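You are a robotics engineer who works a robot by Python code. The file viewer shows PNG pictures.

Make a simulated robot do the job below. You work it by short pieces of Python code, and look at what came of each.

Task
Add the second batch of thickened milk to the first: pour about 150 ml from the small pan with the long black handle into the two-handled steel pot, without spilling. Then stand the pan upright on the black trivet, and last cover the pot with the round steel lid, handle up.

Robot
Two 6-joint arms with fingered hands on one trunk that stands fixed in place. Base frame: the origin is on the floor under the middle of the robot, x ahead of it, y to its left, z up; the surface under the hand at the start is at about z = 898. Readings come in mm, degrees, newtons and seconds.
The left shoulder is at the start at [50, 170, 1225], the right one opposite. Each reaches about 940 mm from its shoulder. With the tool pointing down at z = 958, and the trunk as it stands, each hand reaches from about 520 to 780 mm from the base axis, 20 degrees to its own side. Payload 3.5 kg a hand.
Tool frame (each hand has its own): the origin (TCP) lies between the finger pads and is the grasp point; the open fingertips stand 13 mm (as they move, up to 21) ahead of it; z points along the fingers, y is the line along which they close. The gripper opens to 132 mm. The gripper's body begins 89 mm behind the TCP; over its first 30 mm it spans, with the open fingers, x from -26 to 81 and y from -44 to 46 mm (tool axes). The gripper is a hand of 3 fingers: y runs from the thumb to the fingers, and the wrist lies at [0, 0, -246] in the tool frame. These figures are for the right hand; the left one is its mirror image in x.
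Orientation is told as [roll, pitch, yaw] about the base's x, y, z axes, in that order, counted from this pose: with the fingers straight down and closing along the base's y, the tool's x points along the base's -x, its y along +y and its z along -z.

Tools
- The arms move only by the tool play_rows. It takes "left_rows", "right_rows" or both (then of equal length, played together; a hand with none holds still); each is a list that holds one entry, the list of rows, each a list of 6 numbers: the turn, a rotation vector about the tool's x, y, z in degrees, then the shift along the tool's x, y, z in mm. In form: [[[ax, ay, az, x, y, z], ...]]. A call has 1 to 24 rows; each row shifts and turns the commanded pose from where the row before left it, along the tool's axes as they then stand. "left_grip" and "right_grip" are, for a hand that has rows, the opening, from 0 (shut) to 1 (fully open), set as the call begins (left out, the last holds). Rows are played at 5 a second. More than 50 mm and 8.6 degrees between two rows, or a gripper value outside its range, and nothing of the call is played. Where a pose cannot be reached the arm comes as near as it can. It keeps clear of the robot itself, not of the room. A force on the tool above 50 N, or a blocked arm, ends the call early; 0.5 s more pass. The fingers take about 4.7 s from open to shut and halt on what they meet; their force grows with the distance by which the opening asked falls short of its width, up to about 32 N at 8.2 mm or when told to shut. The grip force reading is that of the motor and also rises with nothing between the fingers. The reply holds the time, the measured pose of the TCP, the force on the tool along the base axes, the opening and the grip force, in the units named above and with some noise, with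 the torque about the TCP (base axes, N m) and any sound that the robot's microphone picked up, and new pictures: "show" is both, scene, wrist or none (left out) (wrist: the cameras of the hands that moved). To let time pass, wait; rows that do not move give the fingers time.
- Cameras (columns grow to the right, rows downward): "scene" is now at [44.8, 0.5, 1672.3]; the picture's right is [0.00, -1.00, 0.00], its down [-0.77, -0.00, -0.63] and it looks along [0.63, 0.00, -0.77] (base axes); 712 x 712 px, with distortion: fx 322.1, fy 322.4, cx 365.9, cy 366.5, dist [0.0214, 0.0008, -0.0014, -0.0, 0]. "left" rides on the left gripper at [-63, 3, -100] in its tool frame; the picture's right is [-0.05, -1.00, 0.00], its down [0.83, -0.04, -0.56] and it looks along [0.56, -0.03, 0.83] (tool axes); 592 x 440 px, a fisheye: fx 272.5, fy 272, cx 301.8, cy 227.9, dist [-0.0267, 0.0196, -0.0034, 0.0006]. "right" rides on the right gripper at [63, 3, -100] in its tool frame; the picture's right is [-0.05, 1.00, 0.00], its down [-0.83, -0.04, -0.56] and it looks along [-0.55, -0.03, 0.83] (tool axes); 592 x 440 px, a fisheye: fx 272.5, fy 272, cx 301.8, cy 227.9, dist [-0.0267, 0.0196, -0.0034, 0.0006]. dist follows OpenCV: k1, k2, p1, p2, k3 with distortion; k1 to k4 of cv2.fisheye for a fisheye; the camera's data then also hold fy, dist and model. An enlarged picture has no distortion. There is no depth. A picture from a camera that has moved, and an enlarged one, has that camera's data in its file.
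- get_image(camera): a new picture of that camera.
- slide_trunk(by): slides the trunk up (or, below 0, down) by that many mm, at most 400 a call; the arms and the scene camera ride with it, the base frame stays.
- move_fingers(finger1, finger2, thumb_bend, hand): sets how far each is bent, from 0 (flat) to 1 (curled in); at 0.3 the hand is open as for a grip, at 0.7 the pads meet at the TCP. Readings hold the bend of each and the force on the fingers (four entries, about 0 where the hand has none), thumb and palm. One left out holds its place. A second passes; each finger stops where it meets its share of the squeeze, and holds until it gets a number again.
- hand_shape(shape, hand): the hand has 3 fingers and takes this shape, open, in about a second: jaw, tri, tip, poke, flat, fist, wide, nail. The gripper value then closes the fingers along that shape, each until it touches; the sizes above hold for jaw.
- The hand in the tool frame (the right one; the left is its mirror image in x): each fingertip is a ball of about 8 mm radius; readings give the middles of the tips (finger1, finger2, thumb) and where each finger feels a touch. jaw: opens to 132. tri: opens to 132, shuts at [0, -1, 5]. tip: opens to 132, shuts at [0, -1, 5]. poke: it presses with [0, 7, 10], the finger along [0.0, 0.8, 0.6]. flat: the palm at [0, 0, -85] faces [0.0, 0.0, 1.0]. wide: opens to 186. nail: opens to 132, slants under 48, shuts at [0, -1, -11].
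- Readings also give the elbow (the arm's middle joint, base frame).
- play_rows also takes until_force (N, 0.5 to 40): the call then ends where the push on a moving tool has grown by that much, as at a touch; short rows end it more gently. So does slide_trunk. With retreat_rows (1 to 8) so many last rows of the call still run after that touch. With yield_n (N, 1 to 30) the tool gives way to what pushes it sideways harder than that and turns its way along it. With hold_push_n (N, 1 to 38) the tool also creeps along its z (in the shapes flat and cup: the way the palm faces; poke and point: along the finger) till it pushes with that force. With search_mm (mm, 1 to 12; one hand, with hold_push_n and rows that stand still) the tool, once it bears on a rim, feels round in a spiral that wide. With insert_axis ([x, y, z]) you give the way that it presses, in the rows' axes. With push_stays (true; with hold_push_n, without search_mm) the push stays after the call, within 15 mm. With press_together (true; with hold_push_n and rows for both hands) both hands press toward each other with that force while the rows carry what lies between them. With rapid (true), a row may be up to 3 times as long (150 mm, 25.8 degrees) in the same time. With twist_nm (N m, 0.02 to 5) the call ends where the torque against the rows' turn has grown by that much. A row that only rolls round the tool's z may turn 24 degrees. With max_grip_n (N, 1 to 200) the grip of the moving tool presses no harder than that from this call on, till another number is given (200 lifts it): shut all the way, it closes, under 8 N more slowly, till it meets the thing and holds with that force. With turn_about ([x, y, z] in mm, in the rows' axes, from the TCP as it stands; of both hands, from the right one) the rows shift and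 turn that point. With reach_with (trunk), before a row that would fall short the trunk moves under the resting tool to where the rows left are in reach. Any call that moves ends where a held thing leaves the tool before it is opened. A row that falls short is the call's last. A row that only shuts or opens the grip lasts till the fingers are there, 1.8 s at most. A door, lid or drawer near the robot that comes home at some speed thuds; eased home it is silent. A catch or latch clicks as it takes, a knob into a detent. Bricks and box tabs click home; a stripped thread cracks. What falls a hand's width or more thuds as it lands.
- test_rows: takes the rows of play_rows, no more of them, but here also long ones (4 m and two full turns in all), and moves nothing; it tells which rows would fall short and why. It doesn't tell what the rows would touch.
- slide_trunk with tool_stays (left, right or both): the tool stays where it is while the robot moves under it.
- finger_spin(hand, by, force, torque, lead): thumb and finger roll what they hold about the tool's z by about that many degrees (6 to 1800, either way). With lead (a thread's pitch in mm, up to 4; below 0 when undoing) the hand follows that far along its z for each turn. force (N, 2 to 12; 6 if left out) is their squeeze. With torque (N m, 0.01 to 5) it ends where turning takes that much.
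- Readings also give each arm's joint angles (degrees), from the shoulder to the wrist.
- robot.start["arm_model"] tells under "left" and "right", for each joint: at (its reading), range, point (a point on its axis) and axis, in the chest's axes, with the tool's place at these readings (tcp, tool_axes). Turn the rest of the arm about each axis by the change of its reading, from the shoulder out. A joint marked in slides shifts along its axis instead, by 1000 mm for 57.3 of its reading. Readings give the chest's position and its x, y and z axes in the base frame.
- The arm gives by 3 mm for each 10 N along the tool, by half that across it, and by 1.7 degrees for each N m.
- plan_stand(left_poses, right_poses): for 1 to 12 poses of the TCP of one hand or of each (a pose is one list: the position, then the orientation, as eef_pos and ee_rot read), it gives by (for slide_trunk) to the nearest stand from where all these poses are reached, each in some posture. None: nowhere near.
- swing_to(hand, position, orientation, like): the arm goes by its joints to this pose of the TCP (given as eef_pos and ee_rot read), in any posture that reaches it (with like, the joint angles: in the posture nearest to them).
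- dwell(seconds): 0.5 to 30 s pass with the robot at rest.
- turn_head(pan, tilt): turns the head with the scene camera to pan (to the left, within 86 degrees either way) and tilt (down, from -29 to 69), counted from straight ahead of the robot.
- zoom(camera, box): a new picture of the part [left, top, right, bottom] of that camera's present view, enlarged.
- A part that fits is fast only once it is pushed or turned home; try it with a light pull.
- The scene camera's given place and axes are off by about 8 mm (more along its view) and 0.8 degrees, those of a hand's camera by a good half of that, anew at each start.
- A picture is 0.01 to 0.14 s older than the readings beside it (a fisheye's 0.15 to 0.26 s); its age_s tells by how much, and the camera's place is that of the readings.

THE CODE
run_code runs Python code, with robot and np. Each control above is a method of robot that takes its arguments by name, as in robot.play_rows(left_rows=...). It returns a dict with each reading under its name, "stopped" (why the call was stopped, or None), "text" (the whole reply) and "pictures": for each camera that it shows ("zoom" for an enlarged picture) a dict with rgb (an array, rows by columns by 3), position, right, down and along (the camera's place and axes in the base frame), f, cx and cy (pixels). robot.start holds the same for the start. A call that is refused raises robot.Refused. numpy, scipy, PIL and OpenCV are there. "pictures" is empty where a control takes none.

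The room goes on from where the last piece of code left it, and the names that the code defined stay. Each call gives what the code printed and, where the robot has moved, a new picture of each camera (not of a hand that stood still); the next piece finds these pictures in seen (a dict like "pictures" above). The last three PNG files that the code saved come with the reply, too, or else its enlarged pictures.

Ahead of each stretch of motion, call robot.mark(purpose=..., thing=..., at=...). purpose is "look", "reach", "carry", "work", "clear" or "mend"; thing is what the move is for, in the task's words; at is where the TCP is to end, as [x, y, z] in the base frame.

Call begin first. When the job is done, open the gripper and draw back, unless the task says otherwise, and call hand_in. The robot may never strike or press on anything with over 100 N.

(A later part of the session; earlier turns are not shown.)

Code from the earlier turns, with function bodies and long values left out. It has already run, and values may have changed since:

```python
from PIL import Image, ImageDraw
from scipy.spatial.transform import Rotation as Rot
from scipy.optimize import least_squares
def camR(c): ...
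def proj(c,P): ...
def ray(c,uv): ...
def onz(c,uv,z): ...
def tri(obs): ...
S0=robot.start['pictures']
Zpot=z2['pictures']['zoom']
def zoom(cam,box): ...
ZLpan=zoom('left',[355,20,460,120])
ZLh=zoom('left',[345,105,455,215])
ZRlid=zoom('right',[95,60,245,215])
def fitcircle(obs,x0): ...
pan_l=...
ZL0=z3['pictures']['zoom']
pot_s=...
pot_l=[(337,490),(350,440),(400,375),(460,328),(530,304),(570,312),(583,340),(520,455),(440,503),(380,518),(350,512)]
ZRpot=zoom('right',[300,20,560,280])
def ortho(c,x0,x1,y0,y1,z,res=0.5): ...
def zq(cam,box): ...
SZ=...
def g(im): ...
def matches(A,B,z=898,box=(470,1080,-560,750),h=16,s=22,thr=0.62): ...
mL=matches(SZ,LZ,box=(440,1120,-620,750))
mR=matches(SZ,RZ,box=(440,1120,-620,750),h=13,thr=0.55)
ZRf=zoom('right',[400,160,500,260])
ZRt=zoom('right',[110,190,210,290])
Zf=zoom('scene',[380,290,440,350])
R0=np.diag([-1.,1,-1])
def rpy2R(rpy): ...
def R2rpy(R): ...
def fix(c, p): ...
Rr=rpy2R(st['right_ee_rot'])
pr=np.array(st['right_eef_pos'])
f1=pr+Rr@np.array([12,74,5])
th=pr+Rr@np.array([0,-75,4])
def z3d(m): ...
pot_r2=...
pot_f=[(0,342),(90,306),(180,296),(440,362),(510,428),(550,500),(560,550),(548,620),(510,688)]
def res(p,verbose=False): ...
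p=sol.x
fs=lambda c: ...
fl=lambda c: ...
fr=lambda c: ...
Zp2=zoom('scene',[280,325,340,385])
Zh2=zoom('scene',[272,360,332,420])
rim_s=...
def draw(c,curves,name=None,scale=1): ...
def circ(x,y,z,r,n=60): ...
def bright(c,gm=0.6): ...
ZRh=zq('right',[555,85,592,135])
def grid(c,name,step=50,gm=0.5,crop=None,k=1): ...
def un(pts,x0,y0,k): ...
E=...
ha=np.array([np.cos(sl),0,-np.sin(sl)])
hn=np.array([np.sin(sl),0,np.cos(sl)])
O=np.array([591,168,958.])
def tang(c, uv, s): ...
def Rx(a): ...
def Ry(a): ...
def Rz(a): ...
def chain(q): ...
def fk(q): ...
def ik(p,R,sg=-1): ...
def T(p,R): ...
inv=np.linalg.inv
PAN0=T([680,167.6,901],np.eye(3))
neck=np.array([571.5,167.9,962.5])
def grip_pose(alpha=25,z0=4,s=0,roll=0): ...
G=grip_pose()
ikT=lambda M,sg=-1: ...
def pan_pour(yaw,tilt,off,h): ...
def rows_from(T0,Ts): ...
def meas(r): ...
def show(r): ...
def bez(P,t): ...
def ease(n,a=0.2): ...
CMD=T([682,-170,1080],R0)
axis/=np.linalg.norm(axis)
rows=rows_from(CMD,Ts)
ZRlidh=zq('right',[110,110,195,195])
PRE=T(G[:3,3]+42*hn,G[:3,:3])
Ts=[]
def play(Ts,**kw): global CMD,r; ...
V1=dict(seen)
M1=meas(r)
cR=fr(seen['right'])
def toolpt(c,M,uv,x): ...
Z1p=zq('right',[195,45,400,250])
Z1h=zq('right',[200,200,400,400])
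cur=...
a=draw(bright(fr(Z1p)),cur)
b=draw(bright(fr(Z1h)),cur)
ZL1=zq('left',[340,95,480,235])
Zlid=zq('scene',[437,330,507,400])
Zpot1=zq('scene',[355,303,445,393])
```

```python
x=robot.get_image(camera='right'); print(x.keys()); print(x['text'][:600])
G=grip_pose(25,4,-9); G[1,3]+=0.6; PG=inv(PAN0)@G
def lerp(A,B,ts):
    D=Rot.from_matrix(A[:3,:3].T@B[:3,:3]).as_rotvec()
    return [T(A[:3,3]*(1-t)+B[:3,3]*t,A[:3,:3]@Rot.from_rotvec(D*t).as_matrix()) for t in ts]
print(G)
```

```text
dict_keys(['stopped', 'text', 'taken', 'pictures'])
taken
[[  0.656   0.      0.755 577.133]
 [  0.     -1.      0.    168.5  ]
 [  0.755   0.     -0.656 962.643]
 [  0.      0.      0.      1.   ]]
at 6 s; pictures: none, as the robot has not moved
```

```python
Ts=lerp(CMD,G,ease(8,0.35))+[G]*3
play(Ts,right_grip=0.33,until_force=5); rtare=r
Z2p=zq('right',[170,0,430,240])
cur=[(circ(680,168.2,971.5,67.8),'red'),(circ(680,168.2,924,63),'yellow'),(np.array([neck-s*ha for s in range(-20,111,10)]),'cyan')]
draw(bright(fr(Z2p)),cur,'a.png')
ZL2=zq('left',[340,70,480,210]); draw(bright(fl(ZL2)),cur,'b.png')
```

```text
time: 8.7
right_eef_pos: [577.3, 168.6, 963.9]
right_ee_rot: [0.4, 48.9, -179.5]
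right_contact_force: [1.3, -0.3, 0.2]
right_mean force: [0.02, 0.11, 0.03]
right_wrist_torque: [-0.05, 0.0, -0.02]
right_grip_width: 43.1
right_grip_force: 0.0
right_shape: jaw
right_bend: [0.57, 0.57, 0.57]
right_finger forces: [0.0, 0.0, 0.0, 0.0, 0.0, 0.0]
right_fingertips: [[11.5, 28.5, 4.8], [-11.2, 28.8, 5.4], [0.2, -30.9, 3.9]]
right_joint angles: [-44.8, 78.4, 0.0, 4.0, -44.8, -48.9, 155.9]
right_elbow: [322.3, 97.6, 1147.7]
right joints allow a turn about the tool's z of: [10.0, -330.0]
trunk travel left (down, up): [-710.0, 0.0]
chest position: [0.7, 0.4, 1224.2]
head pan, tilt: [0.2, 50.7]
stopped None err base [0.167 0.1   1.257] rot tool [-0.023 -0.099 -0.329]
at 9 s; pictures: scene, right, a.png, b.png
```

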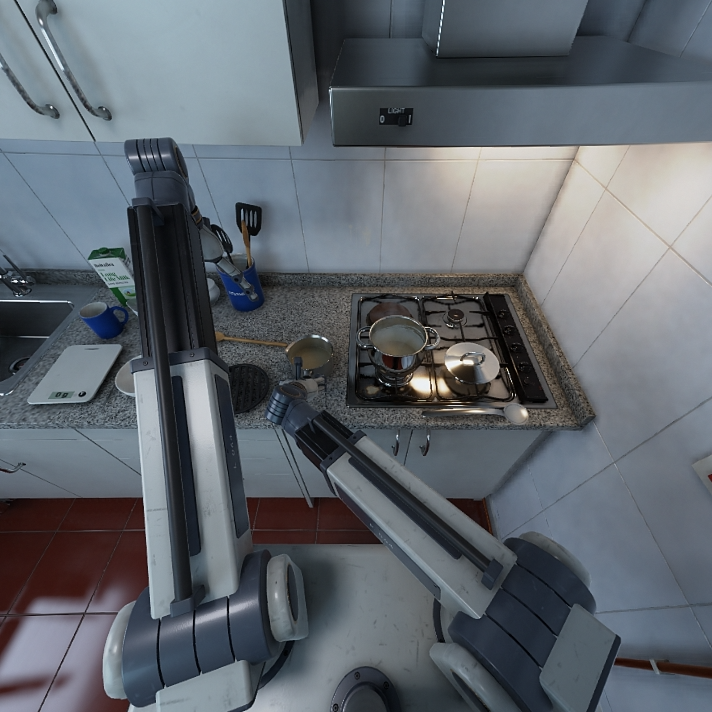

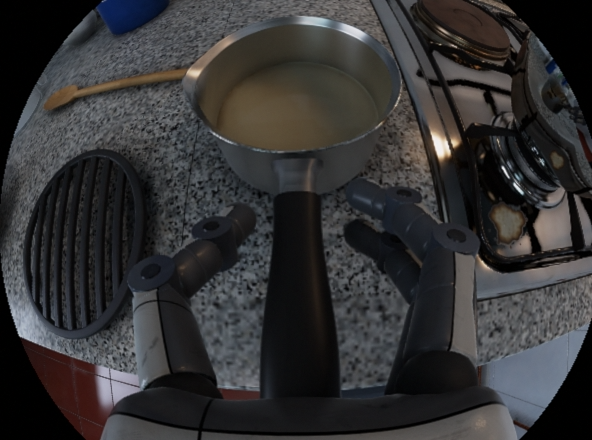

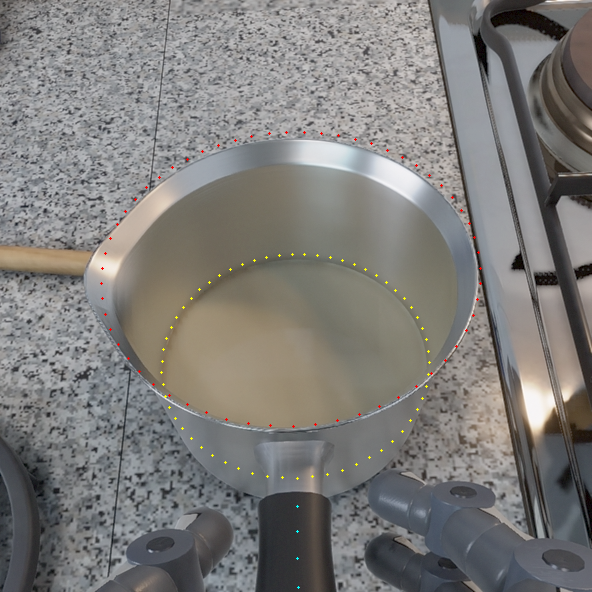

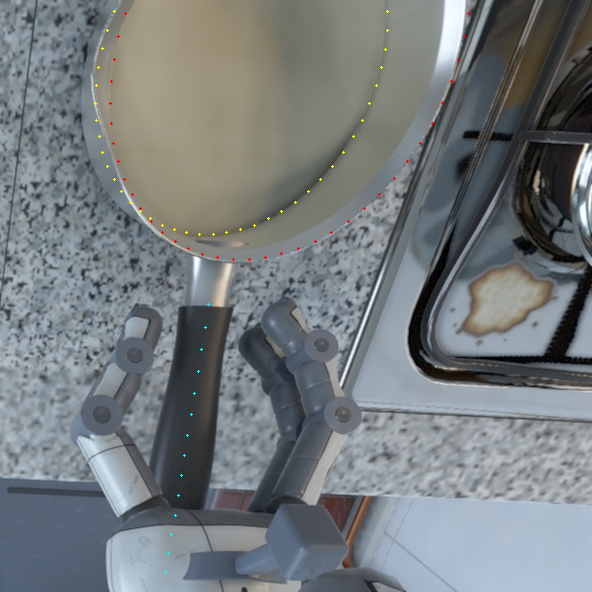

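```python
V2=dict(seen); M2=meas(r)
RZ2=[zq('right',b) for b in ([140,120,240,220],[170,270,270,380],[335,280,410,380],[340,100,430,190],[90,30,200,130],[470,280,560,360])]
mR2=matches(SZ,RZ2,z=898,box=(440,1120,-620,750),h=13,thr=0.6); print(len(mR2))
Z1c=dict(V1['right']); mR1=matches(SZ,[Z1p,Z1h],z=898,box=(440,1120,-620,750),h=13,thr=0.6); print(len(mR1))
sets=[(S0['left'],mL,'l'),(S0['right'],mR[1:],'r'),(V1['right'],mR1,'r'),(V2['right'],mR2,'r')]
U=[(proj(S0['scene'],z3d(m[:,:2])),proj(c,z3d(m[:,2:4]))) for c,m,_ in sets]
rim2=[(300,138),(380,153),(440,192),(475,245),(481,285),(465,340),(425,385),(360,418),(285,431),(220,421),(160,390),(220,150)]
rim1=[(310,80),(400,98),(470,140),(515,205),(525,260),(505,340),(450,410),(380,447),(305,459),(230,448),(160,415),(220,95)]
def res2(p,verbose=False):
    ps,pl,pr_=p[:6],p[6:12],p[12:18]; z=p[18]; N=p[27:].reshape(3,6)
    r=[ps[:3]/[5,5,8],ps[3:]/0.6,pl[:3]/[3,3,5],pl[3:]/0.4,pr_[:3]/[3,3,5],pr_[3:]/0.4,[(z-898)/3],(N/[.4,.4,.4,.12,.12,.12]).ravel()]
    s=fix(S0['scene'],ps); PP=[pl,pr_+N[0],pr_+N[1],pr_+N[2]]
    for (c,m,_),(us,u),pp in zip(sets,U,PP): r.append((onz(s,us,z)-onz(fix(c,pp),u,z))[:,:2].ravel()/0.4)
    a=fix(ZRf,PP[1]); b=fix(Zf,ps); t=fix(ZRt,PP[1])
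    def dist(c,uv,P):
        d=ray(c,uv)[0]; v=P-c['position']; return v-d*(v@d)
    r+= [dist(a,(222,238),f1)/1.2,dist(t,(352,212),th)/1.2,dist(b,(268,463),f1)/1.5]
    for u,v in (((313,252),(296,411)),((410,448),(364,305))):
        P,_=tri([(a,u),(b,v)]); r.append(dist(a,u,P)/0.4)
    for q,obs in ((p[19:23],((fix(Zpot,ps),pot_s[:8]),(b,pot_f),(fix(ZRpot,PP[1]),pot_r2),(fix(ZL0,pl),pot_l[:7]+pot_l[8:]))),(p[23:27],((fix(Zp2,ps),rim_s),(fix(ZLpan,pl),pan_l),(fix(Z1p,PP[2]),rim1),(fix(Z2p,PP[3]),rim2)))):
        for c,uv in obs:
            P=onz(c,uv,q[2]); r.append((np.hypot(P[:,0]-q[0],P[:,1]-q[1])-q[3])/0.8)
    if verbose: print([round(float(np.sqrt(np.mean(np.square(x)))),2) for x in r])
    return np.concatenate([np.array(x,float) for x in r])
sol2=least_squares(res2,np.r_[p,680,167.5,971.5,67.8,np.zeros(18)],loss='soft_l1',f_scale=2); p2=sol2.x
print(p2[:27]); res2(p2,True); print(np.sqrt(np.diag(np.linalg.inv(sol2.jac.T@sol2.jac)))[:27])
```

```text
17
16
[  -2.072   -0.47    -8.32     0.222    0.075   -0.195   -1.136   -1.892   -3.801   -0.033    0.19     0.171   -0.23     0.411   -9.07     0.662    0.509
   -0.323  900.155  666.093  -83.499 1055.233   80.112  680.04   168.542  970.992   68.082]
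[0.65, 0.29, 0.61, 0.37, 1.05, 1.29, 0.72, 0.72, 0.43, 0.36, 0.41, 0.48, 0.35, 0.36, 0.69, 0.06, 0.02, 1.34, 0.88, 1.47, 1.39, 0.55, 0.64, 0.58, 0.61]
[1.366 1.005 3.269 0.054 0.084 0.101 1.411 1.453 1.3   0.112 0.083 0.105 0.723 0.571 1.351 0.085 0.085 0.136 1.611 0.788 0.489 1.304 0.369 0.862 0.849 1.473
 0.328]
at 9 s; pictures: 068_zoom.png, 069_zoom.png, 070_zoom.png
```

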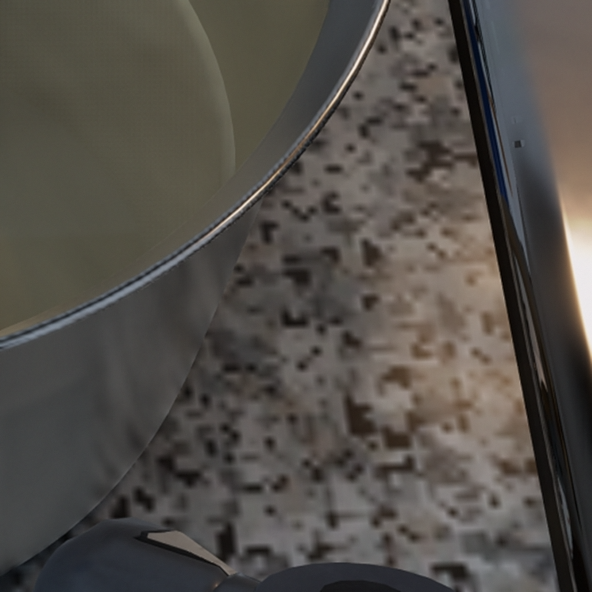

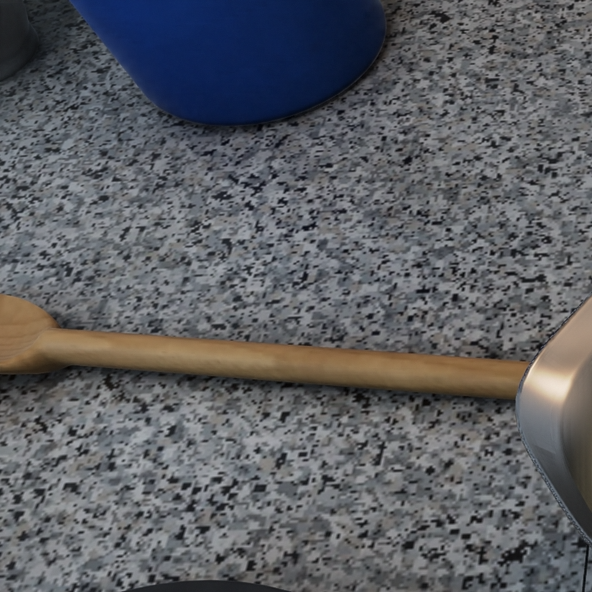

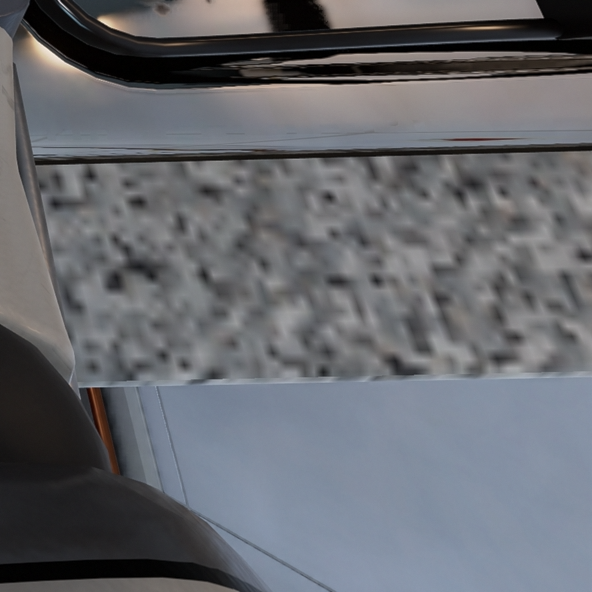

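```python
CAL={'scene':p2[:6],'left':p2[6:12],'right':p2[12:18]}; print(p2[27:].reshape(3,6))
Z2h=zq('right',[225,150,385,310])
def toolcam(c):
    d=dict(c); d['position']=TC[0]; d['right'],d['down'],d['along']=TC[1]; return fix(d,CAL['right'])
TCs=[(M[:3,:3].T@(c['position']-M[:3,3]),camR(c)@M[:3,:3]) for c,M in ((S0['right'],T(pr,Rr)),(V1['right'],M1),(V2['right'],M2),(Z2p,M2),(Z2h,M2),(RZ2[0],M2))]
for t in TCs: print(t[0],t[1].ravel())
TC=TCs[0]
grid(Z2h,'a.png',step=25,crop=(150,100,400,592),k=2)
```

```text
[[ 0.006 -0.005  0.253  0.008 -0.008 -0.055]
 [ 0.138  0.17   0.383 -0.028  0.05  -0.021]
 [-0.149 -0.157 -1.02   0.068 -0.002  0.048]]
[  63.071    2.81  -100.89 ] [-0.053  0.999 -0.001 -0.831 -0.045 -0.555 -0.554 -0.029  0.832]
[ 63.466   2.147 -98.37 ] [-0.053  0.999 -0.001 -0.831 -0.045 -0.554 -0.553 -0.028  0.832]
[ 61.878   3.895 -99.113] [-0.05   0.999  0.001 -0.832 -0.041 -0.554 -0.553 -0.028  0.833]
[ 61.878   3.895 -99.113] [-0.05   0.999  0.001 -0.832 -0.041 -0.554 -0.553 -0.028  0.833]
[ 61.878   3.895 -99.113] [-0.05   0.999  0.001 -0.832 -0.041 -0.554 -0.553 -0.028  0.833]
[ 61.878   3.895 -99.113] [-0.05   0.999  0.001 -0.832 -0.041 -0.554 -0.553 -0.028  0.833]
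at 9 s; pictures: a.png
```

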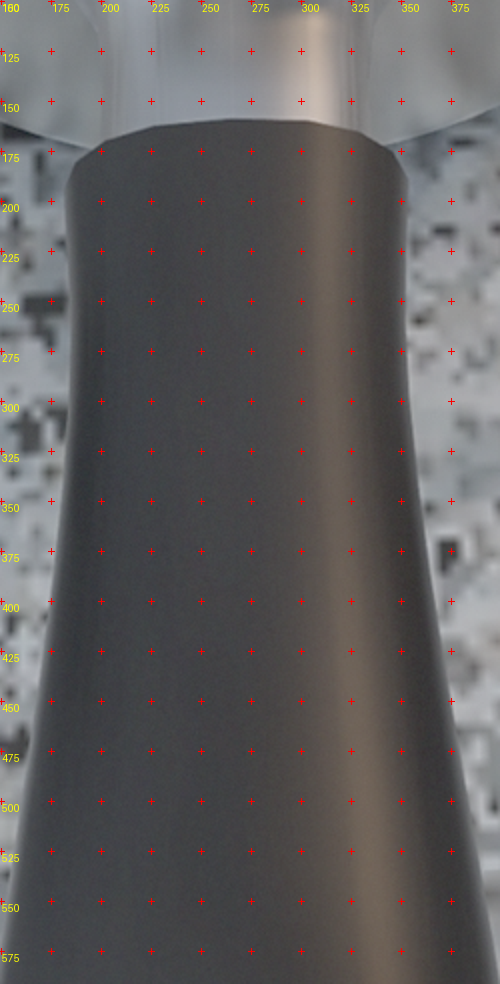

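```python
TC=(np.array([62.9,3,-99.7]),np.mean([t[1] for t in TCs[:3]],0))
def recam(c,M):
    c['position']=M[:3,3]+M[:3,:3]@TC[0]; c['right'],c['down'],c['along']=TC[1]@M[:3,:3].T; return c
M0=T([683.5,-169.3,1079.4],Rr)
for c in [S0['right'],ZRf,ZRt,ZRpot,ZRlid,ZRlidh,ZRh]: recam(c,M0)
for c in [V1['right'],Z1p,Z1h]: recam(c,M1)
for c in [V2['right'],Z2p,Z2h]: recam(c,M2)
sol2=least_squares(res2,p2,loss='soft_l1',f_scale=2); p2=sol2.x
print(p2[:27]); res2(p2,True); print(p2[27:].reshape(3,6))
CAL={'scene':p2[:6],'left':p2[6:12],'right':p2[12:18]}
c=toolcam(Z2h); d=ray(c,[(181.5,192),(353.5,190)]); ang=np.arccos(d[0]@d[1]); m=d.sum(0)/np.linalg.norm(d.sum(0))
for w in (24.4,24.8,25.2): print(w,c['position']+m*w/2/np.tan(ang/2))
E=[(fs(Zh2),E[0][1]),(fs(Zh2),E[1][1]),(fl(ZLh),E[2][1]),(fl(ZLh),E[3][1]),(fr(ZRh),E[4][1]),(fr(ZRh),E[5][1])]
for s in (1,10,20,50,100):
    L=[tang(c,uv,s) for c,uv in E]; rows=[]
    for i in (0,2,4):
        if L[i] and L[i+1]: rows.append(((L[i][0]+L[i+1][0])/2,(L[i][1]+L[i+1][1])/2,abs(L[i][1]-L[i+1][1])))
    N=np.array([x[0] for x in rows]); ctr=np.linalg.lstsq(N,np.array([x[1] for x in rows]),rcond=None)[0]
    P=O-s*ha+ctr[0]*np.array([0,1,0])+ctr[1]*hn; print(s,P,(inv(M2)@np.r_[P,1])[:3],[round(x[2],1) for x in rows])
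```

```text
[  -1.03    -0.144   -7.204    0.24     0.004   -0.225   -0.712   -1.468   -3.394   -0.049    0.204    0.127    0.404    0.429   -9.003    0.663    0.437
   -0.355  900.723  665.728  -83.228 1055.473   79.941  679.446  168.403  971.394   67.971]
[0.53, 0.32, 0.5, 0.35, 1.05, 1.26, 0.91, 0.75, 0.43, 0.36, 0.4, 0.52, 0.18, 0.56, 0.74, 0.02, 0.06, 1.35, 0.86, 1.44, 1.42, 0.55, 0.65, 0.6, 0.58]
[[-0.041  0.096 -0.205  0.008  0.066  0.007]
 [-0.275 -0.332  0.844  0.044 -0.074  0.043]
 [ 0.334  0.228 -0.501 -0.005  0.042 -0.083]]
24.4 [ 6.435 -0.809 11.954]
24.8 [ 5.434 -0.882 13.912]
25.2 [ 4.433 -0.954 15.869]
1 [589.551 168.985 956.576] [ 2.537 -0.376 14.047] [np.float64(24.8), np.float64(24.6), np.float64(22.8)]
10 [580.888 169.062 959.014] [-1.321 -0.472  5.915] [np.float64(23.7), np.float64(23.3), np.float64(21.3)]
20 [571.308 168.842 961.884] [-5.457 -0.272 -3.19 ] [np.float64(22.7), np.float64(22.6)]
50 [542.381 168.708 969.844] [-18.474  -0.201 -30.221] [np.float64(26.5), np.float64(26.4)]
100 [494.207 168.998 983.239] [-40.046  -0.598 -75.33 ] [np.float64(31.4), np.float64(30.2)]
at 9 s; pictures: none, as the robot has not moved
```

```python
G2=CMD.copy(); G2[:3,3]+=-1.2*hn
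play([G2]*7,right_grip=0.0)
Z3h=zq('right',[205,130,405,330]); Image.fromarray(bright(Z3h)['rgb']).save('a.png')
ZL3=zq('left',[340,70,480,210]); draw(bright(fl(ZL3)),cur,'b.png')
Z3p=zq('right',[180,5,410,200]);Image.fromarray(bright(Z3p)['rgb']).save('c.png')
```

```text
time: 10.6
right_eef_pos: [577.5, 167.6, 960.9]
right_ee_rot: [0.4, 48.9, -179.5]
right_contact_force: [-0.1, -1.3, 0.2]
right_mean force: [-0.07, -0.01, 0.09]
right_wrist_torque: [-0.01, 0.02, 0.02]
right_grip_width: 19.5
right_grip_force: 18.1
right_shape: jaw
right_bend: [0.65, 0.67, 0.62]
right_finger forces: [0.1, 1.3, 0.0, 0.0, 0.4, 0.0]
right_fingertips: [[11.7, 15.8, 5.5], [-11.9, 13.9, 5.6], [0.0, -22.0, 3.8]]
right_touch: [-, [-7.0, 8.1, 4.1], [0.0, -12.8, 3.6]]
right_joint angles: [-44.8, 78.2, 0.0, 4.0, -44.9, -48.9, 156.1]
right_elbow: [320.5, 100.7, 1146.7]
right joints allow a turn about the tool's z of: [10.0, -330.0]
trunk travel left (down, up): [-710.0, 0.0]
chest position: [0.7, 0.3, 1224.2]
head pan, tilt: [0.2, 50.7]
stopped None err base [ 0.698 -0.9   -0.59 ] rot tool [-0.023 -0.099 -0.329]
at 11 s; pictures: scene, right, a.png, b.png, c.png
```

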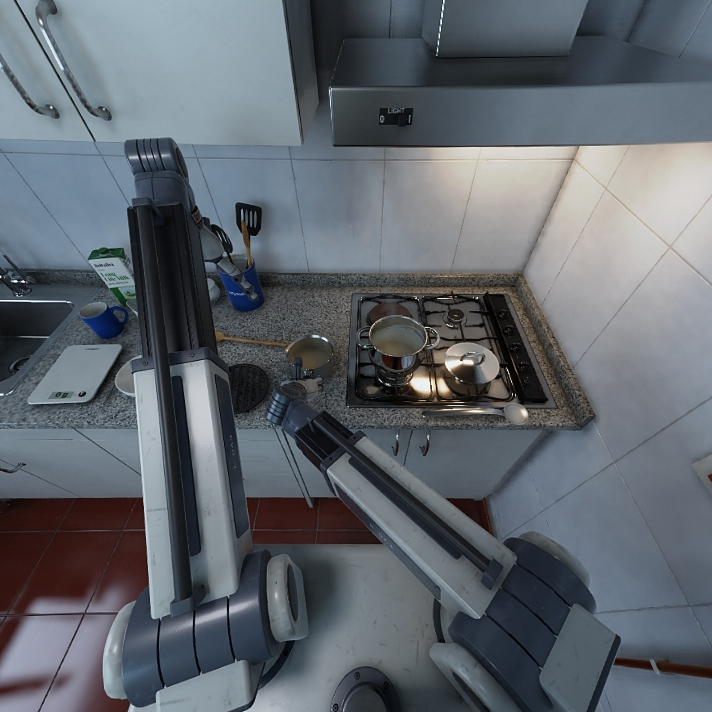

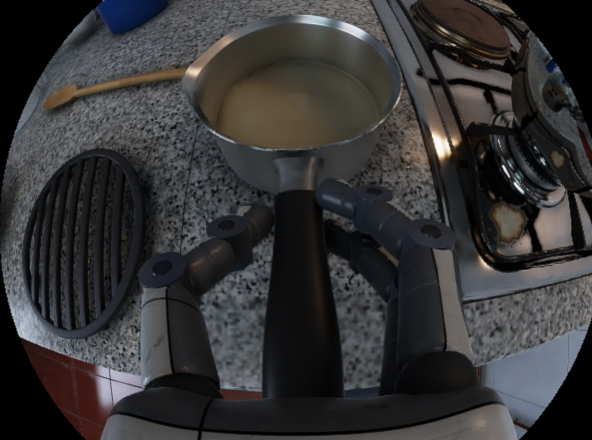

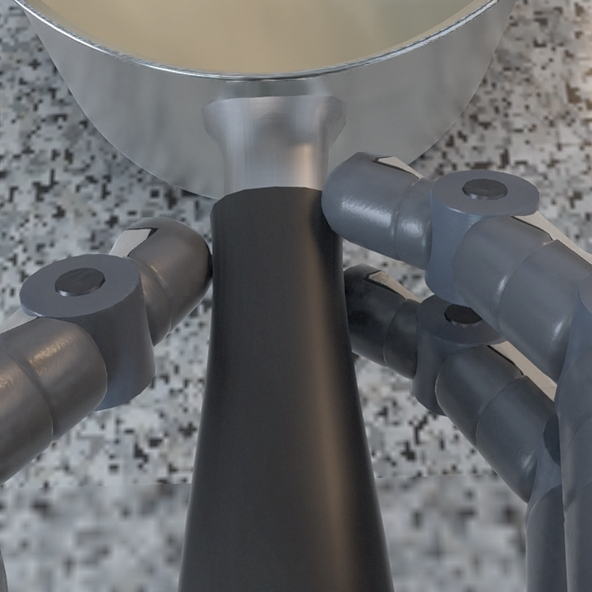

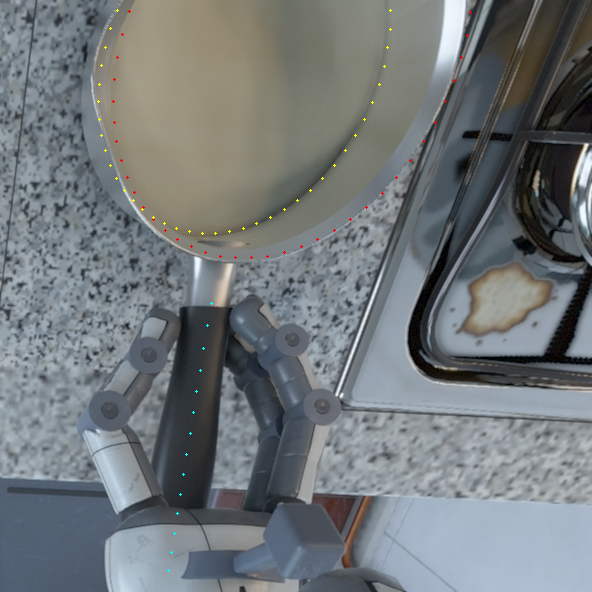

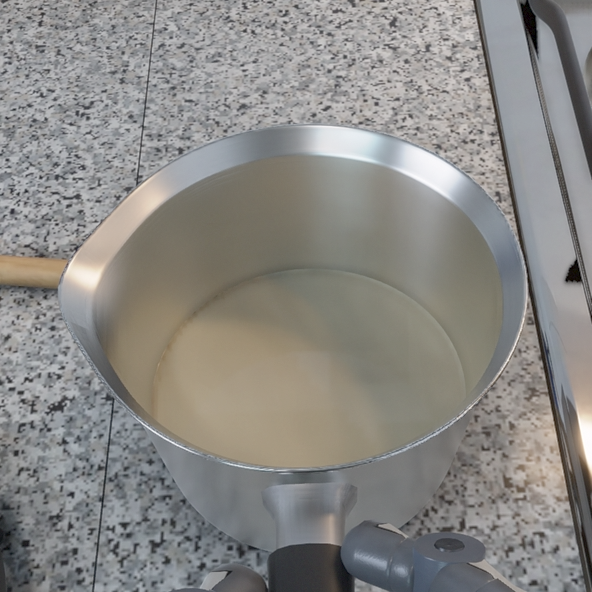

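```python
play([CMD]*4)
```

```text
time: 11.5
right_eef_pos: [578.0, 167.8, 960.6]
right_ee_rot: [0.5, 49.0, -179.5]
right_contact_force: [0.2, -1.2, 0.3]
right_mean force: [-0.06, -0.12, -0.23]
right_wrist_torque: [-0.05, -0.03, -0.01]
right_grip_width: 17.9
right_grip_force: 22.6
right_shape: jaw
right_bend: [0.67, 0.68, 0.63]
right_finger forces: [9.9, 9.8, 0.0, 0.0, 18.8, 0.1]
right_fingertips: [[11.9, 13.4, 4.0], [-11.8, 12.0, 4.4], [-0.6, -18.7, 3.3]]
right_touch: [[9.2, 9.3, 5.8], [-8.0, 7.9, 3.1], [-0.3, -13.1, 3.5]]
right_joint angles: [-44.8, 78.2, 0.0, 4.0, -45.0, -48.8, 156.1]
right_elbow: [320.5, 100.7, 1146.7]
right joints allow a turn about the tool's z of: [10.0, -330.0]
trunk travel left (down, up): [-710.0, 0.0]
chest position: [-0.4, -0.3, 1224.3]
head pan, tilt: [0.2, 50.7]
stopped None err base [ 1.198 -0.7   -0.89 ] rot tool [-0.123  0.001 -0.328]
at 12 s; pictures: scene
```

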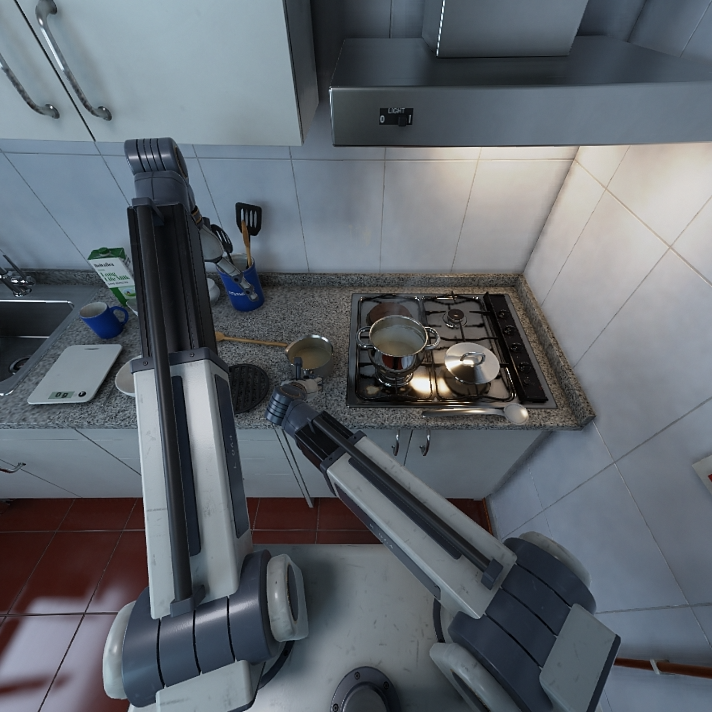

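```python
GG=CMD.copy()
robot.mark(purpose='carry',thing='small pan with the long black handle',at=(pan_pour(80,20,15,85)@PG)[:3,3].tolist())
L1=CMD.copy(); L1[2,3]+=25
play([CMD]*3+lerp(CMD,L1,ease(9,0.4))+[L1]*5)
Z4p=zq('right',[180,5,410,200]);Image.fromarray(bright(Z4p)['rgb']).save('c.png')
```

```text
time: 15.0
right_eef_pos: [577.9, 168.4, 984.8]
right_ee_rot: [0.5, 48.0, -179.5]
right_contact_force: [0.1, -0.1, -5.2]
right_mean force: [0.17, -0.07, -6.11]
right_wrist_torque: [-0.03, 0.52, 0.0]
right_grip_width: 17.4
right_grip_force: 31.8
right_shape: jaw
right_bend: [0.68, 0.68, 0.63]
right_finger forces: [13.4, 18.2, 0.0, 0.0, 27.2, 4.0]
right_fingertips: [[12.5, 11.8, 4.2], [-11.8, 12.0, 4.4], [0.0, -17.9, 2.8]]
right_touch: [[7.9, 8.2, 6.2], [-8.1, 8.8, 4.0], [0.1, -12.6, 2.8]]
right_joint angles: [-44.6, 81.3, 0.0, 3.8, -42.0, -51.3, 152.4]
right_elbow: [321.0, 96.5, 1168.0]
right joints allow a turn about the tool's z of: [10.0, -320.0]
trunk travel left (down, up): [-710.0, 0.0]
chest position: [-0.1, -0.2, 1224.3]
head pan, tilt: [0.2, 50.7]
stopped None err base [ 1.098 -0.1   -1.69 ] rot tool [-0.126 -0.999 -0.336]
at 15 s; pictures: scene, right, c.png
```

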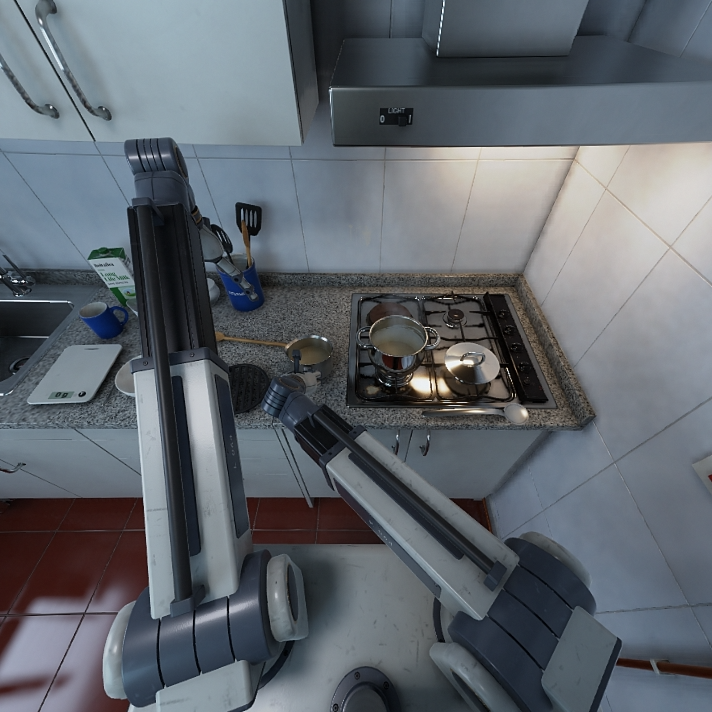

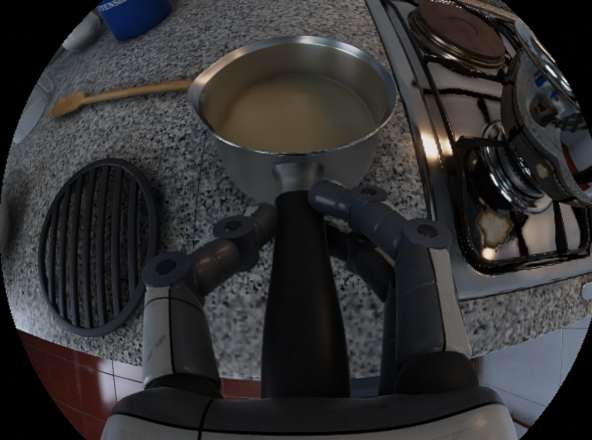

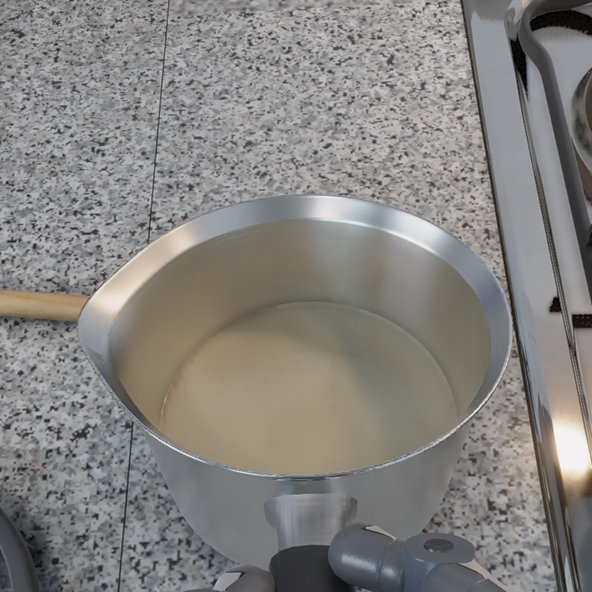

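```python
M4=meas(r); r4=r
ZL4=zq('left',[355,15,465,125]); ZS4=zq('scene',[280,322,340,382])
rim4=[(320,194),(390,203),(450,230),(492,270),(513,330),(503,385),(465,425),(400,461),(305,479),(220,465),(155,438),(240,203)]
rim3=[(320,124),(400,138),(470,178),(513,235),(528,295),(510,360),(465,413),(385,457),(305,472),(220,461),(155,434),(230,140)]
PAN0=T([679.5,168.4,900.9],np.eye(3)); RIMZ=70.5; RIMR=68.0
def dT(x): return T(x[:3],Rot.from_rotvec(x[3:6],degrees=True).as_matrix())
def incam(c,P):
    d=dict(c); d['position']=(inv(P)@np.r_[c['position'],1])[:3]; d['right'],d['down'],d['along']=camR(c)@P[:3,:3]; return d
def rimres(c,uv,P,z=RIMZ,R=RIMR):
    Q=onz(incam(c,P),uv,z); return np.hypot(Q[:,0],Q[:,1])-R
def ptres(c,uv,P,pt):
    c=incam(c,P); d=ray(c,uv)[0]; v=pt-c['position']; return v-d*(v@d)
TP3=inv(T([577.6,168,961.2],rpy2R([0.4,48.9,-179.5])))@PAN0
print(rimres(toolcam(Z3p),rim3,TP3))
# handle root (top of weld) in pan frame
c=incam(toolcam(Z3p),TP3); d=ray(c,(309,484))[0]; root=c['position']+d*(-64.3-c['position'][0])/d[0]; print('root',root)
PIV=T([-99,0,58],np.eye(3))
def fitpan(obs,pts,P0):
    def f(x):
        P=P0@PIV@dT(x)@inv(PIV)
        return np.concatenate([rimres(c,uv,P)/0.5 for c,uv in obs]+[ptres(c,uv,P,pt)/0.4 for c,uv,pt in pts]+[x[:3]/1.5,x[3:]/15])
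    s=least_squares(f,np.zeros(6)); print('fit',s.x,'rms',np.sqrt(np.mean(s.fun**2)),'sd',np.sqrt(np.diag(inv(s.jac.T@s.jac))))
    return P0@PIV@dT(s.x)@inv(PIV)
TP3b=fitpan([(toolcam(Z3p),rim3)],[(toolcam(Z3p),(309,484),root)],TP3)
TP=fitpan([(toolcam(Z4p),rim4)],[(toolcam(Z4p),(311,494),root)],TP3)
PW=M4@TP; print(PW, Rot.from_matrix(PW[:3,:3]).as_euler('xyz',degrees=True))
def xf(M,P): P=np.atleast_2d(P); return P@M[:3,:3].T+M[:3,3]
print('lowest',xf(PW,circ(0,0,0,63))[:,2].min())
def pancur(P): return [(xf(P,circ(0,0,RIMZ,RIMR)),'red'),(xf(P,circ(0,0,0,64)),'lime')]
draw(bright(fl(ZL4)),pancur(PW),'a.png');draw(bright(fs(ZS4)),pancur(PW),'b.png');draw(bright(toolcam(Z4p)),pancur(TP),'c.png');
```

```text
[-2.87  -2.64  -2.589 -2.201 -0.765 -0.237 -0.054  0.289  0.619  0.304  0.708 -4.592]
root [-64.3    -0.207  57.217]
fit [ 0.579 -0.052 -1.574 -0.48   0.288  0.168] rms 0.762888375464494 sd [0.555 0.595 1.038 0.311 0.289 0.43 ]
fit [-0.299 -0.358 -1.365  0.842  7.457 -0.032] rms 0.8297590043287298 sd [0.52  0.596 1.026 0.256 0.255 0.427]
[[  0.989   0.003   0.145 669.965]
 [ -0.001   1.     -0.014 169.116]
 [ -0.145   0.013   0.989 909.328]
 [  0.      0.      0.      1.   ]] [ 0.769  8.356 -0.062]
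lowest 900.1356023367277
at 15 s; pictures: a.png, b.png, c.png
```

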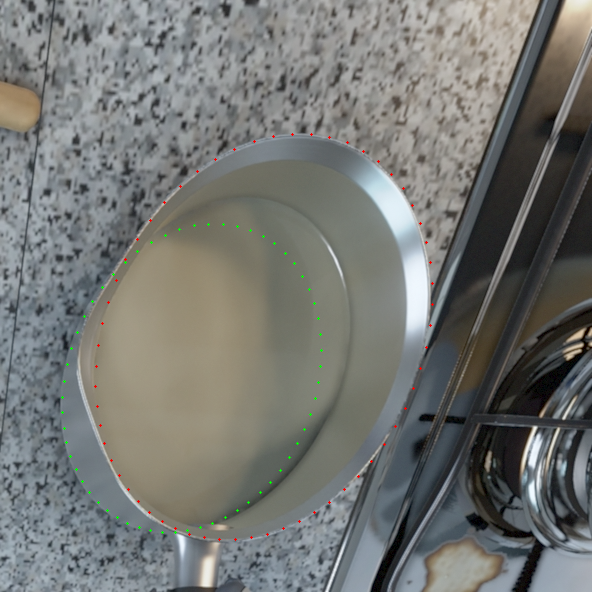

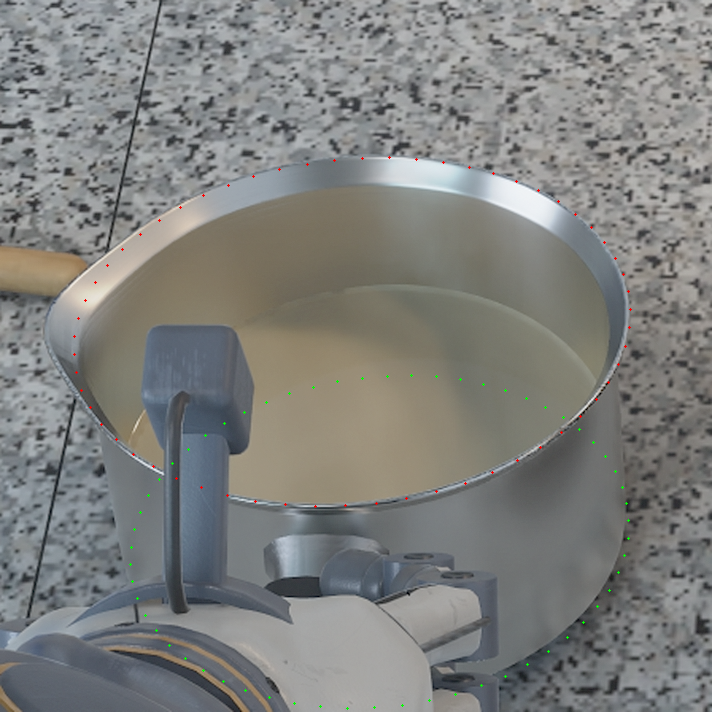

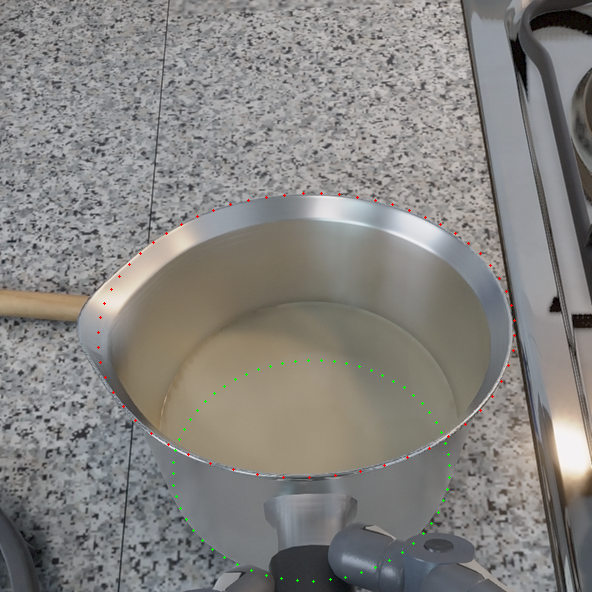

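```python
POT=np.array([665.8,-83.3,1055.3])
# volume held vs tilt (floor 3 mm above base, inner radius 63, flare and spout)
xs=np.arange(-76,76,1.)+.5; zs=np.arange(3,70.5,0.5)+.25
X,Y,Z=np.meshgrid(xs,xs,zs,indexing='ij'); ang=np.degrees(np.arctan2(X,Y))
Rin=63+np.clip((Z-64.5)/6,0,1)*4.3+6.8*np.exp(-(ang/19)**2)*np.clip((Z-48)/22.5,0,1)**2
ins=np.hypot(X,Y)<Rin; VP=np.c_[X[ins],Y[ins],Z[ins]]; LIP=np.array([0,74.3,70.4])
def vol(R,level=None):
    h=VP@R[2]; return (h<(LIP@R[2] if level is None else level)).sum()*0.5/1000
print('full',vol(np.eye(3),22.8))
for t in range(25,76,5): print(t,round(vol(Rx(-t))),round(vol(Rx(-t),LIP@Rx(-t)[2]+3)))
CP=inv(CMD)@PW; PG=inv(CP)
for yaw in (75,80,85):
    for tilt,h in ((0,95),(25,75),(45,55),(65,36)):
        print(yaw,tilt,ikT(pan_pour(yaw,tilt,15,h)@PG).round(1))
panpts=np.vstack([circ(0,0,z,64,72) for z in np.linspace(0,64,12)]+[circ(0,0,70,68.5,72),circ(0,0,0,45,36),circ(0,0,0,55,48),circ(0,0,0,30,24),circ(0,0,0,15,12),LIP[None]])
potpts=np.vstack([circ(*POT[:2],POT[2],77,120)]+[circ(POT[0],POT[1]+sg*88,1050,30,36)[ (sg*np.sin(np.linspace(0,2*np.pi,36,endpoint=False)))>-0.3] for sg in (1,-1)])
from scipy.spatial import cKDTree
KP=cKDTree(potpts)
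handpts=np.array([[x,y,z] for x in(-21,0,21) for y,z in ((15,5),(40,-8),(58,-40),(45,-90),(-20,5),(-42,-10),(-62,-40),(-45,-90),(45,-130),(-45,-130))]+[[81,y,z] for y in(-20,20) for z in (-89,-119)],float)
def clear(P): return KP.query(xf(P,panpts))[0].min()-3, KP.query(xf(P@PG,handpts))[0].min()-3
for tilt,h in ((0,90),(15,85),(25,76),(35,66),(45,55),(55,44),(65,32)): print(tilt,h,np.round(clear(pan_pour(80,tilt,15,h)),1),(pan_pour(80,tilt,15,h)@[0,64,0,1])[:3]-POT)
```

```text
full 249.84
25 410 452
30 313 354
35 234 270
40 174 203
45 127 153
50 91 111
55 62 79
60 40 53
65 23 33
70 10 18
75 3 7
75 0 [ 21.1  94.6  12.4  57.6 -97.2  -0.1]
75 25 [ 21.7  94.9   9.   60.1 -84.8 -21.2]
75 45 [ 22.4  92.8   6.   66.2 -75.2 -41.4]
75 65 [ 23.1  88.2   3.4  76.9 -68.  -66. ]
80 0 [  20.3   94.4   13.8   57.6 -100.7   -2.6]
80 25 [ 21.3  94.7  10.5  60.7 -88.7 -23.7]
80 45 [ 22.4  92.6   7.6  66.9 -79.7 -43.5]
80 65 [ 23.5  88.3   5.   77.1 -73.2 -67.2]
85 0 [  19.4   94.2   15.3   57.4 -104.    -4.9]
85 25 [ 20.8  94.5  12.   61.  -92.4 -26. ]
85 45 [ 22.1  92.5   9.2  67.4 -84.  -45.5]
85 65 [ 23.5  88.4   6.7  77.2 -78.2 -68.2]
0 90 [16.7 64.2] [-4.629  0.816 19.6  ]
15 85 [25.6 74.5] [12.97  -2.287 19.665]
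25 76 [25.3 73.8] [23.721 -4.183 16.549]
35 66 [24.  70.5] [33.303 -5.872 14.24 ]
45 55 [22.2 66.1] [41.424 -7.304 12.503]
55 44 [21.1 61.5] [47.838 -8.435 12.057]
65 32 [19.7 55.3] [52.349 -9.231 11.583]
at 15 s; pictures: none, as the robot has not moved
```

```python
YAW=72
Pend=pan_pour(YAW,18,13,88); c0=PW[:3,3]; c1=Pend[:3,3]; print(c0,c1)
ss=lambda x:(lambda t:t*t*(3-2*t))(np.clip(x,0,1))
rv0=Rot.from_matrix(PW[:3,:3]).as_rotvec()
Ps=[]
for i,u in enumerate(ease(24,0.25)):
    t=(i+1)/24
    c=bez([c0,c0+[15,0,150],[790,120,1130],c1+[40,70,8],c1],u)
    R=Rz(YAW*ss((t-0.08)/0.92))@Rx(-18*ss((t-0.62)/0.38))@Rot.from_rotvec(rv0*(1-ss(t/0.3))).as_matrix()
    Ps.append(T(c,R))
Ts=[P@PG for P in Ps]
C=np.array([c0,c0]+[P[:3,3] for P in Ps]+[c1]); acc=np.diff(C,2,axis=0)/0.04
lefth=np.array([[591,245,1240],[591,262,1290],[591,285,1335]])
for P,M,a in zip(Ps,Ts,acc): print(P[:3,3].round(),ikT(M).round(1),np.round(clear(P)),a.round(), cKDTree(lefth).query(np.vstack([xf(M,handpts),xf(P,panpts)]))[0].min().round())
print(robot.test_rows(right_rows=[rows_from(CMD,Ts)])['text'])
```

```text
[669.965 169.116 909.328] [ 741.331 -107.842 1099.306]
[670. 169. 912.] [-45.   81.    3.8 -43.9 -50.7 154.3] [ 92. 119.] [ 7. -0. 69.] 136.0
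[671. 169. 920.] [-45.3  81.2   3.6 -45.3 -50.7 155.1] [ 86. 119.] [ 18.  -2. 135.] 133.0
[673. 169. 933.] [-45.4  81.8   3.3 -46.7 -50.3 155.4] [ 77. 117.] [ 27.  -8. 126.] 128.0
[677. 167. 951.] [-45.   82.7   2.8 -47.5 -49.  154.2] [ 68. 112.] [ 40. -19. 111.] 122.0
[683. 165. 972.] [-43.8  84.1   2.2 -46.9 -47.  151.1] [ 60. 105.] [ 54. -35.  89.] 115.0
[691. 160. 996.] [-41.6  86.2   1.6 -44.1 -44.3 145.3] [58. 97.] [ 65. -56.  61.] 107.0
[ 702.  153. 1019.] [-38.3  88.7   1.1 -38.  -41.5 136.1] [55. 86.] [ 46. -66. -18.] 106.0
[ 713.  143. 1039.] [-34.   91.3   0.8 -28.6 -39.3 123.7] [49. 72.] [ 13. -58. -74.] 115.0
[ 723.  131. 1056.] [-29.1  93.5   0.7 -16.6 -37.9 108.9] [42. 65.] [ -1. -58. -72.] 124.0
[ 734.  116. 1070.] [-23.6  95.4   0.7  -3.  -38.1  92.6] [39. 68.] [-13. -56. -69.] 136.0
[ 743.  100. 1082.] [-17.8  96.9   1.   10.8 -40.3  76.3] [40. 72.] [-23. -52. -66.] 156.0
[ 751.   82. 1091.] [-11.9  97.9   1.6  23.  -44.4  61.7] [43. 77.] [-32. -48. -63.] 176.0
[ 758.   62. 1098.] [ -6.2  98.5   2.5  32.9 -49.8  49.4] [47. 83.] [-39. -41. -58.] 188.0
[ 762.   40. 1102.] [ -0.9  98.7   3.6  40.4 -56.   39.5] [47. 87.] [-44. -33. -53.] 204.0
[ 765.   18. 1105.] [  3.9  98.7   4.8  46.  -62.5  31.4] [47. 98.] [-48. -24. -47.] 222.0
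[ 766.   -5. 1106.] [  7.9  98.4   6.1  49.8 -68.4  24.4] [48. 97.] [-50. -14. -40.] 242.0
[ 765.  -28. 1106.] [ 11.3  98.1   7.1  52.4 -73.3  17.7] [46. 92.] [-51.  -1. -33.] 261.0
[ 761.  -50. 1105.] [ 14.3  97.7   7.9  54.2 -77.4  11.1] [41. 90.] [-50.  12. -25.] 276.0
[ 757.  -70. 1104.] [ 16.8  97.3   8.5  55.5 -80.6   4.8] [37. 84.] [-35.  70. -12.] 290.0
[ 752.  -85. 1102.] [ 18.6  96.9   8.8  56.5 -83.   -0.8] [34. 83.] [ -6. 115.   2.] 300.0
[ 748.  -95. 1101.] [ 20.   96.5   9.   57.3 -84.6  -5.7] [32. 84.] [ 12. 104.   8.] 307.0
[ 744. -102. 1100.] [ 21.   96.2   9.1  58.  -85.6  -9.5] [31. 82.] [24. 91. 10.] 311.0
[ 742. -107. 1099.] [ 21.6  96.    9.2  58.4 -86.2 -12. ] [31. 81.] [32. 78.  9.] 314.0
[ 741. -108. 1099.] [ 21.7  95.9   9.2  58.6 -86.3 -12.9] [31. 80.] [36. 69.  8.] 315.0
every row is in reach
right fingertips at the last pose, as now bent (base frame): [[702.0, -194.0, 1171.0], [705.0, -208.0, 1152.0], [676.0, -193.0, 1152.0]]
at 15 s; pictures: scene
```

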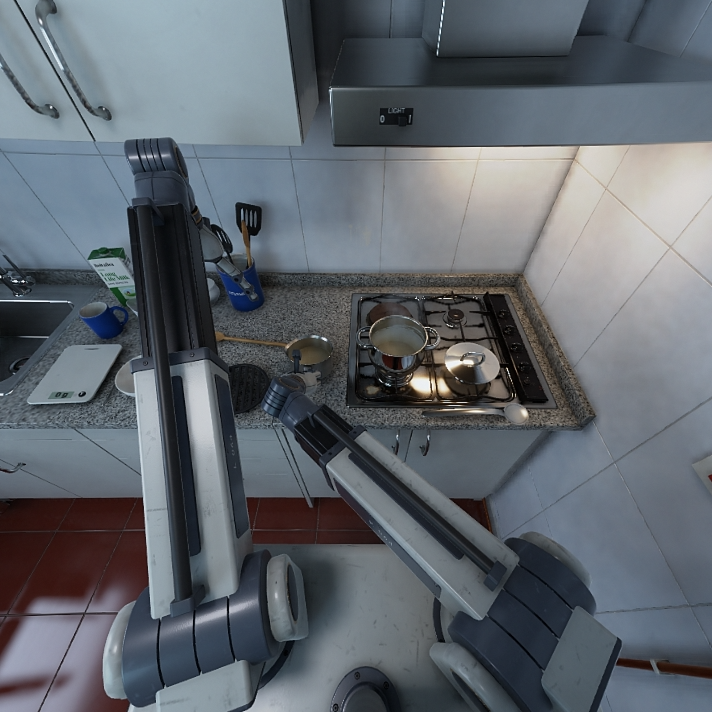

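```python
Ps=[]
for i,u in enumerate(ease(24,0.25)):
    t=(i+1)/24
    c=bez([c0,c0+[22,0,150],[805,120,1130],c1+[40,70,8],c1],u)
    R=Rz(YAW*ss((t-0.08)/0.92))@Rx(-18*ss((t-0.62)/0.38))@Rot.from_rotvec(rv0*(1-ss(t/0.3))).as_matrix()
    Ps.append(T(c,R))
Ts=[P@PG for P in Ps]
robot.mark(purpose='carry',thing='small pan with the long black handle',at=Ts[-1][:3,3].tolist())
play(Ts)
r=robot.dwell(seconds=2.5); show(r); r5=r
def look():
    global ZR,ZL,ZS
    ZR=zq('right',[180,5,410,200]); ZS=zq('scene',[360,260,460,360]); ZL=zq('left',[520,60,592,170])
    PW=meas(r)@TP
    draw(bright(fl(ZL),.7),pancur(PW),'a.png');draw(bright(fs(ZS),.7),pancur(PW),'b.png');draw(bright(toolcam(ZR),.7),pancur(TP),'c.png')
look()
```

```text
time: 20.7
right_eef_pos: [691.9, -200.3, 1158.1]
right_ee_rot: [32.0, 52.6, -81.6]
right_contact_force: [-0.8, 0.9, -6.4]
right_wrist_torque: [-0.53, 0.21, 0.01]
right_grip_width: 17.1
right_grip_force: 32.0
right_shape: jaw
right_bend: [0.68, 0.68, 0.63]
right_finger forces: [16.0, 18.2, 0.1, 0.0, 28.8, 4.1]
right_fingertips: [[12.6, 10.8, 4.1], [-12.0, 12.5, 5.1], [0.0, -17.9, 2.8]]
right_touch: [[8.3, 7.5, 6.8], [-7.7, 8.3, 3.3], [0.4, -11.3, 2.6]]
right_joint angles: [21.8, 96.2, 0.0, 9.1, 58.4, -86.4, -12.6]
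right_elbow: [492.0, -344.6, 1276.6]
right joints allow a turn about the tool's z of: [180.0, -160.0]
trunk travel left (down, up): [-710.0, 0.0]
chest position: [1.6, -0.2, 1224.8]
head pan, tilt: [0.2, 50.7]
stopped None err base [ 1.09  -0.166 -0.9  ] rot tool [-0.05  -0.315  0.035]
time: 23.2
right_eef_pos: [691.9, -200.3, 1158.2]
right_ee_rot: [32.0, 52.6, -81.6]
right_contact_force: [0.1, -0.4, -5.8]
right_mean force: [0.02, 0.09, -6.3]
right_wrist_torque: [-0.47, 0.19, 0.02]
right_grip_width: 17.1
right_grip_force: 31.8
right_shape: jaw
right_bend: [0.68, 0.68, 0.63]
right_finger forces: [15.9, 18.1, 0.0, 0.1, 28.7, 4.0]
right_fingertips: [[12.6, 10.8, 4.1], [-12.0, 12.5, 5.1], [0.0, -17.9, 2.8]]
right_touch: [[7.6, 8.0, 7.3], [-7.7, 7.8, 4.1], [0.2, -12.4, 2.7]]
right_joint angles: [21.8, 96.2, 0.0, 9.1, 58.4, -86.4, -12.6]
right_elbow: [492.0, -344.6, 1276.6]
trunk travel left (down, up): [-710.0, 0.0]
chest position: [1.6, -0.2, 1224.8]
head pan, tilt: [0.2, 50.7]
at 23 s; pictures: scene, right, a.png, b.png, c.png
```

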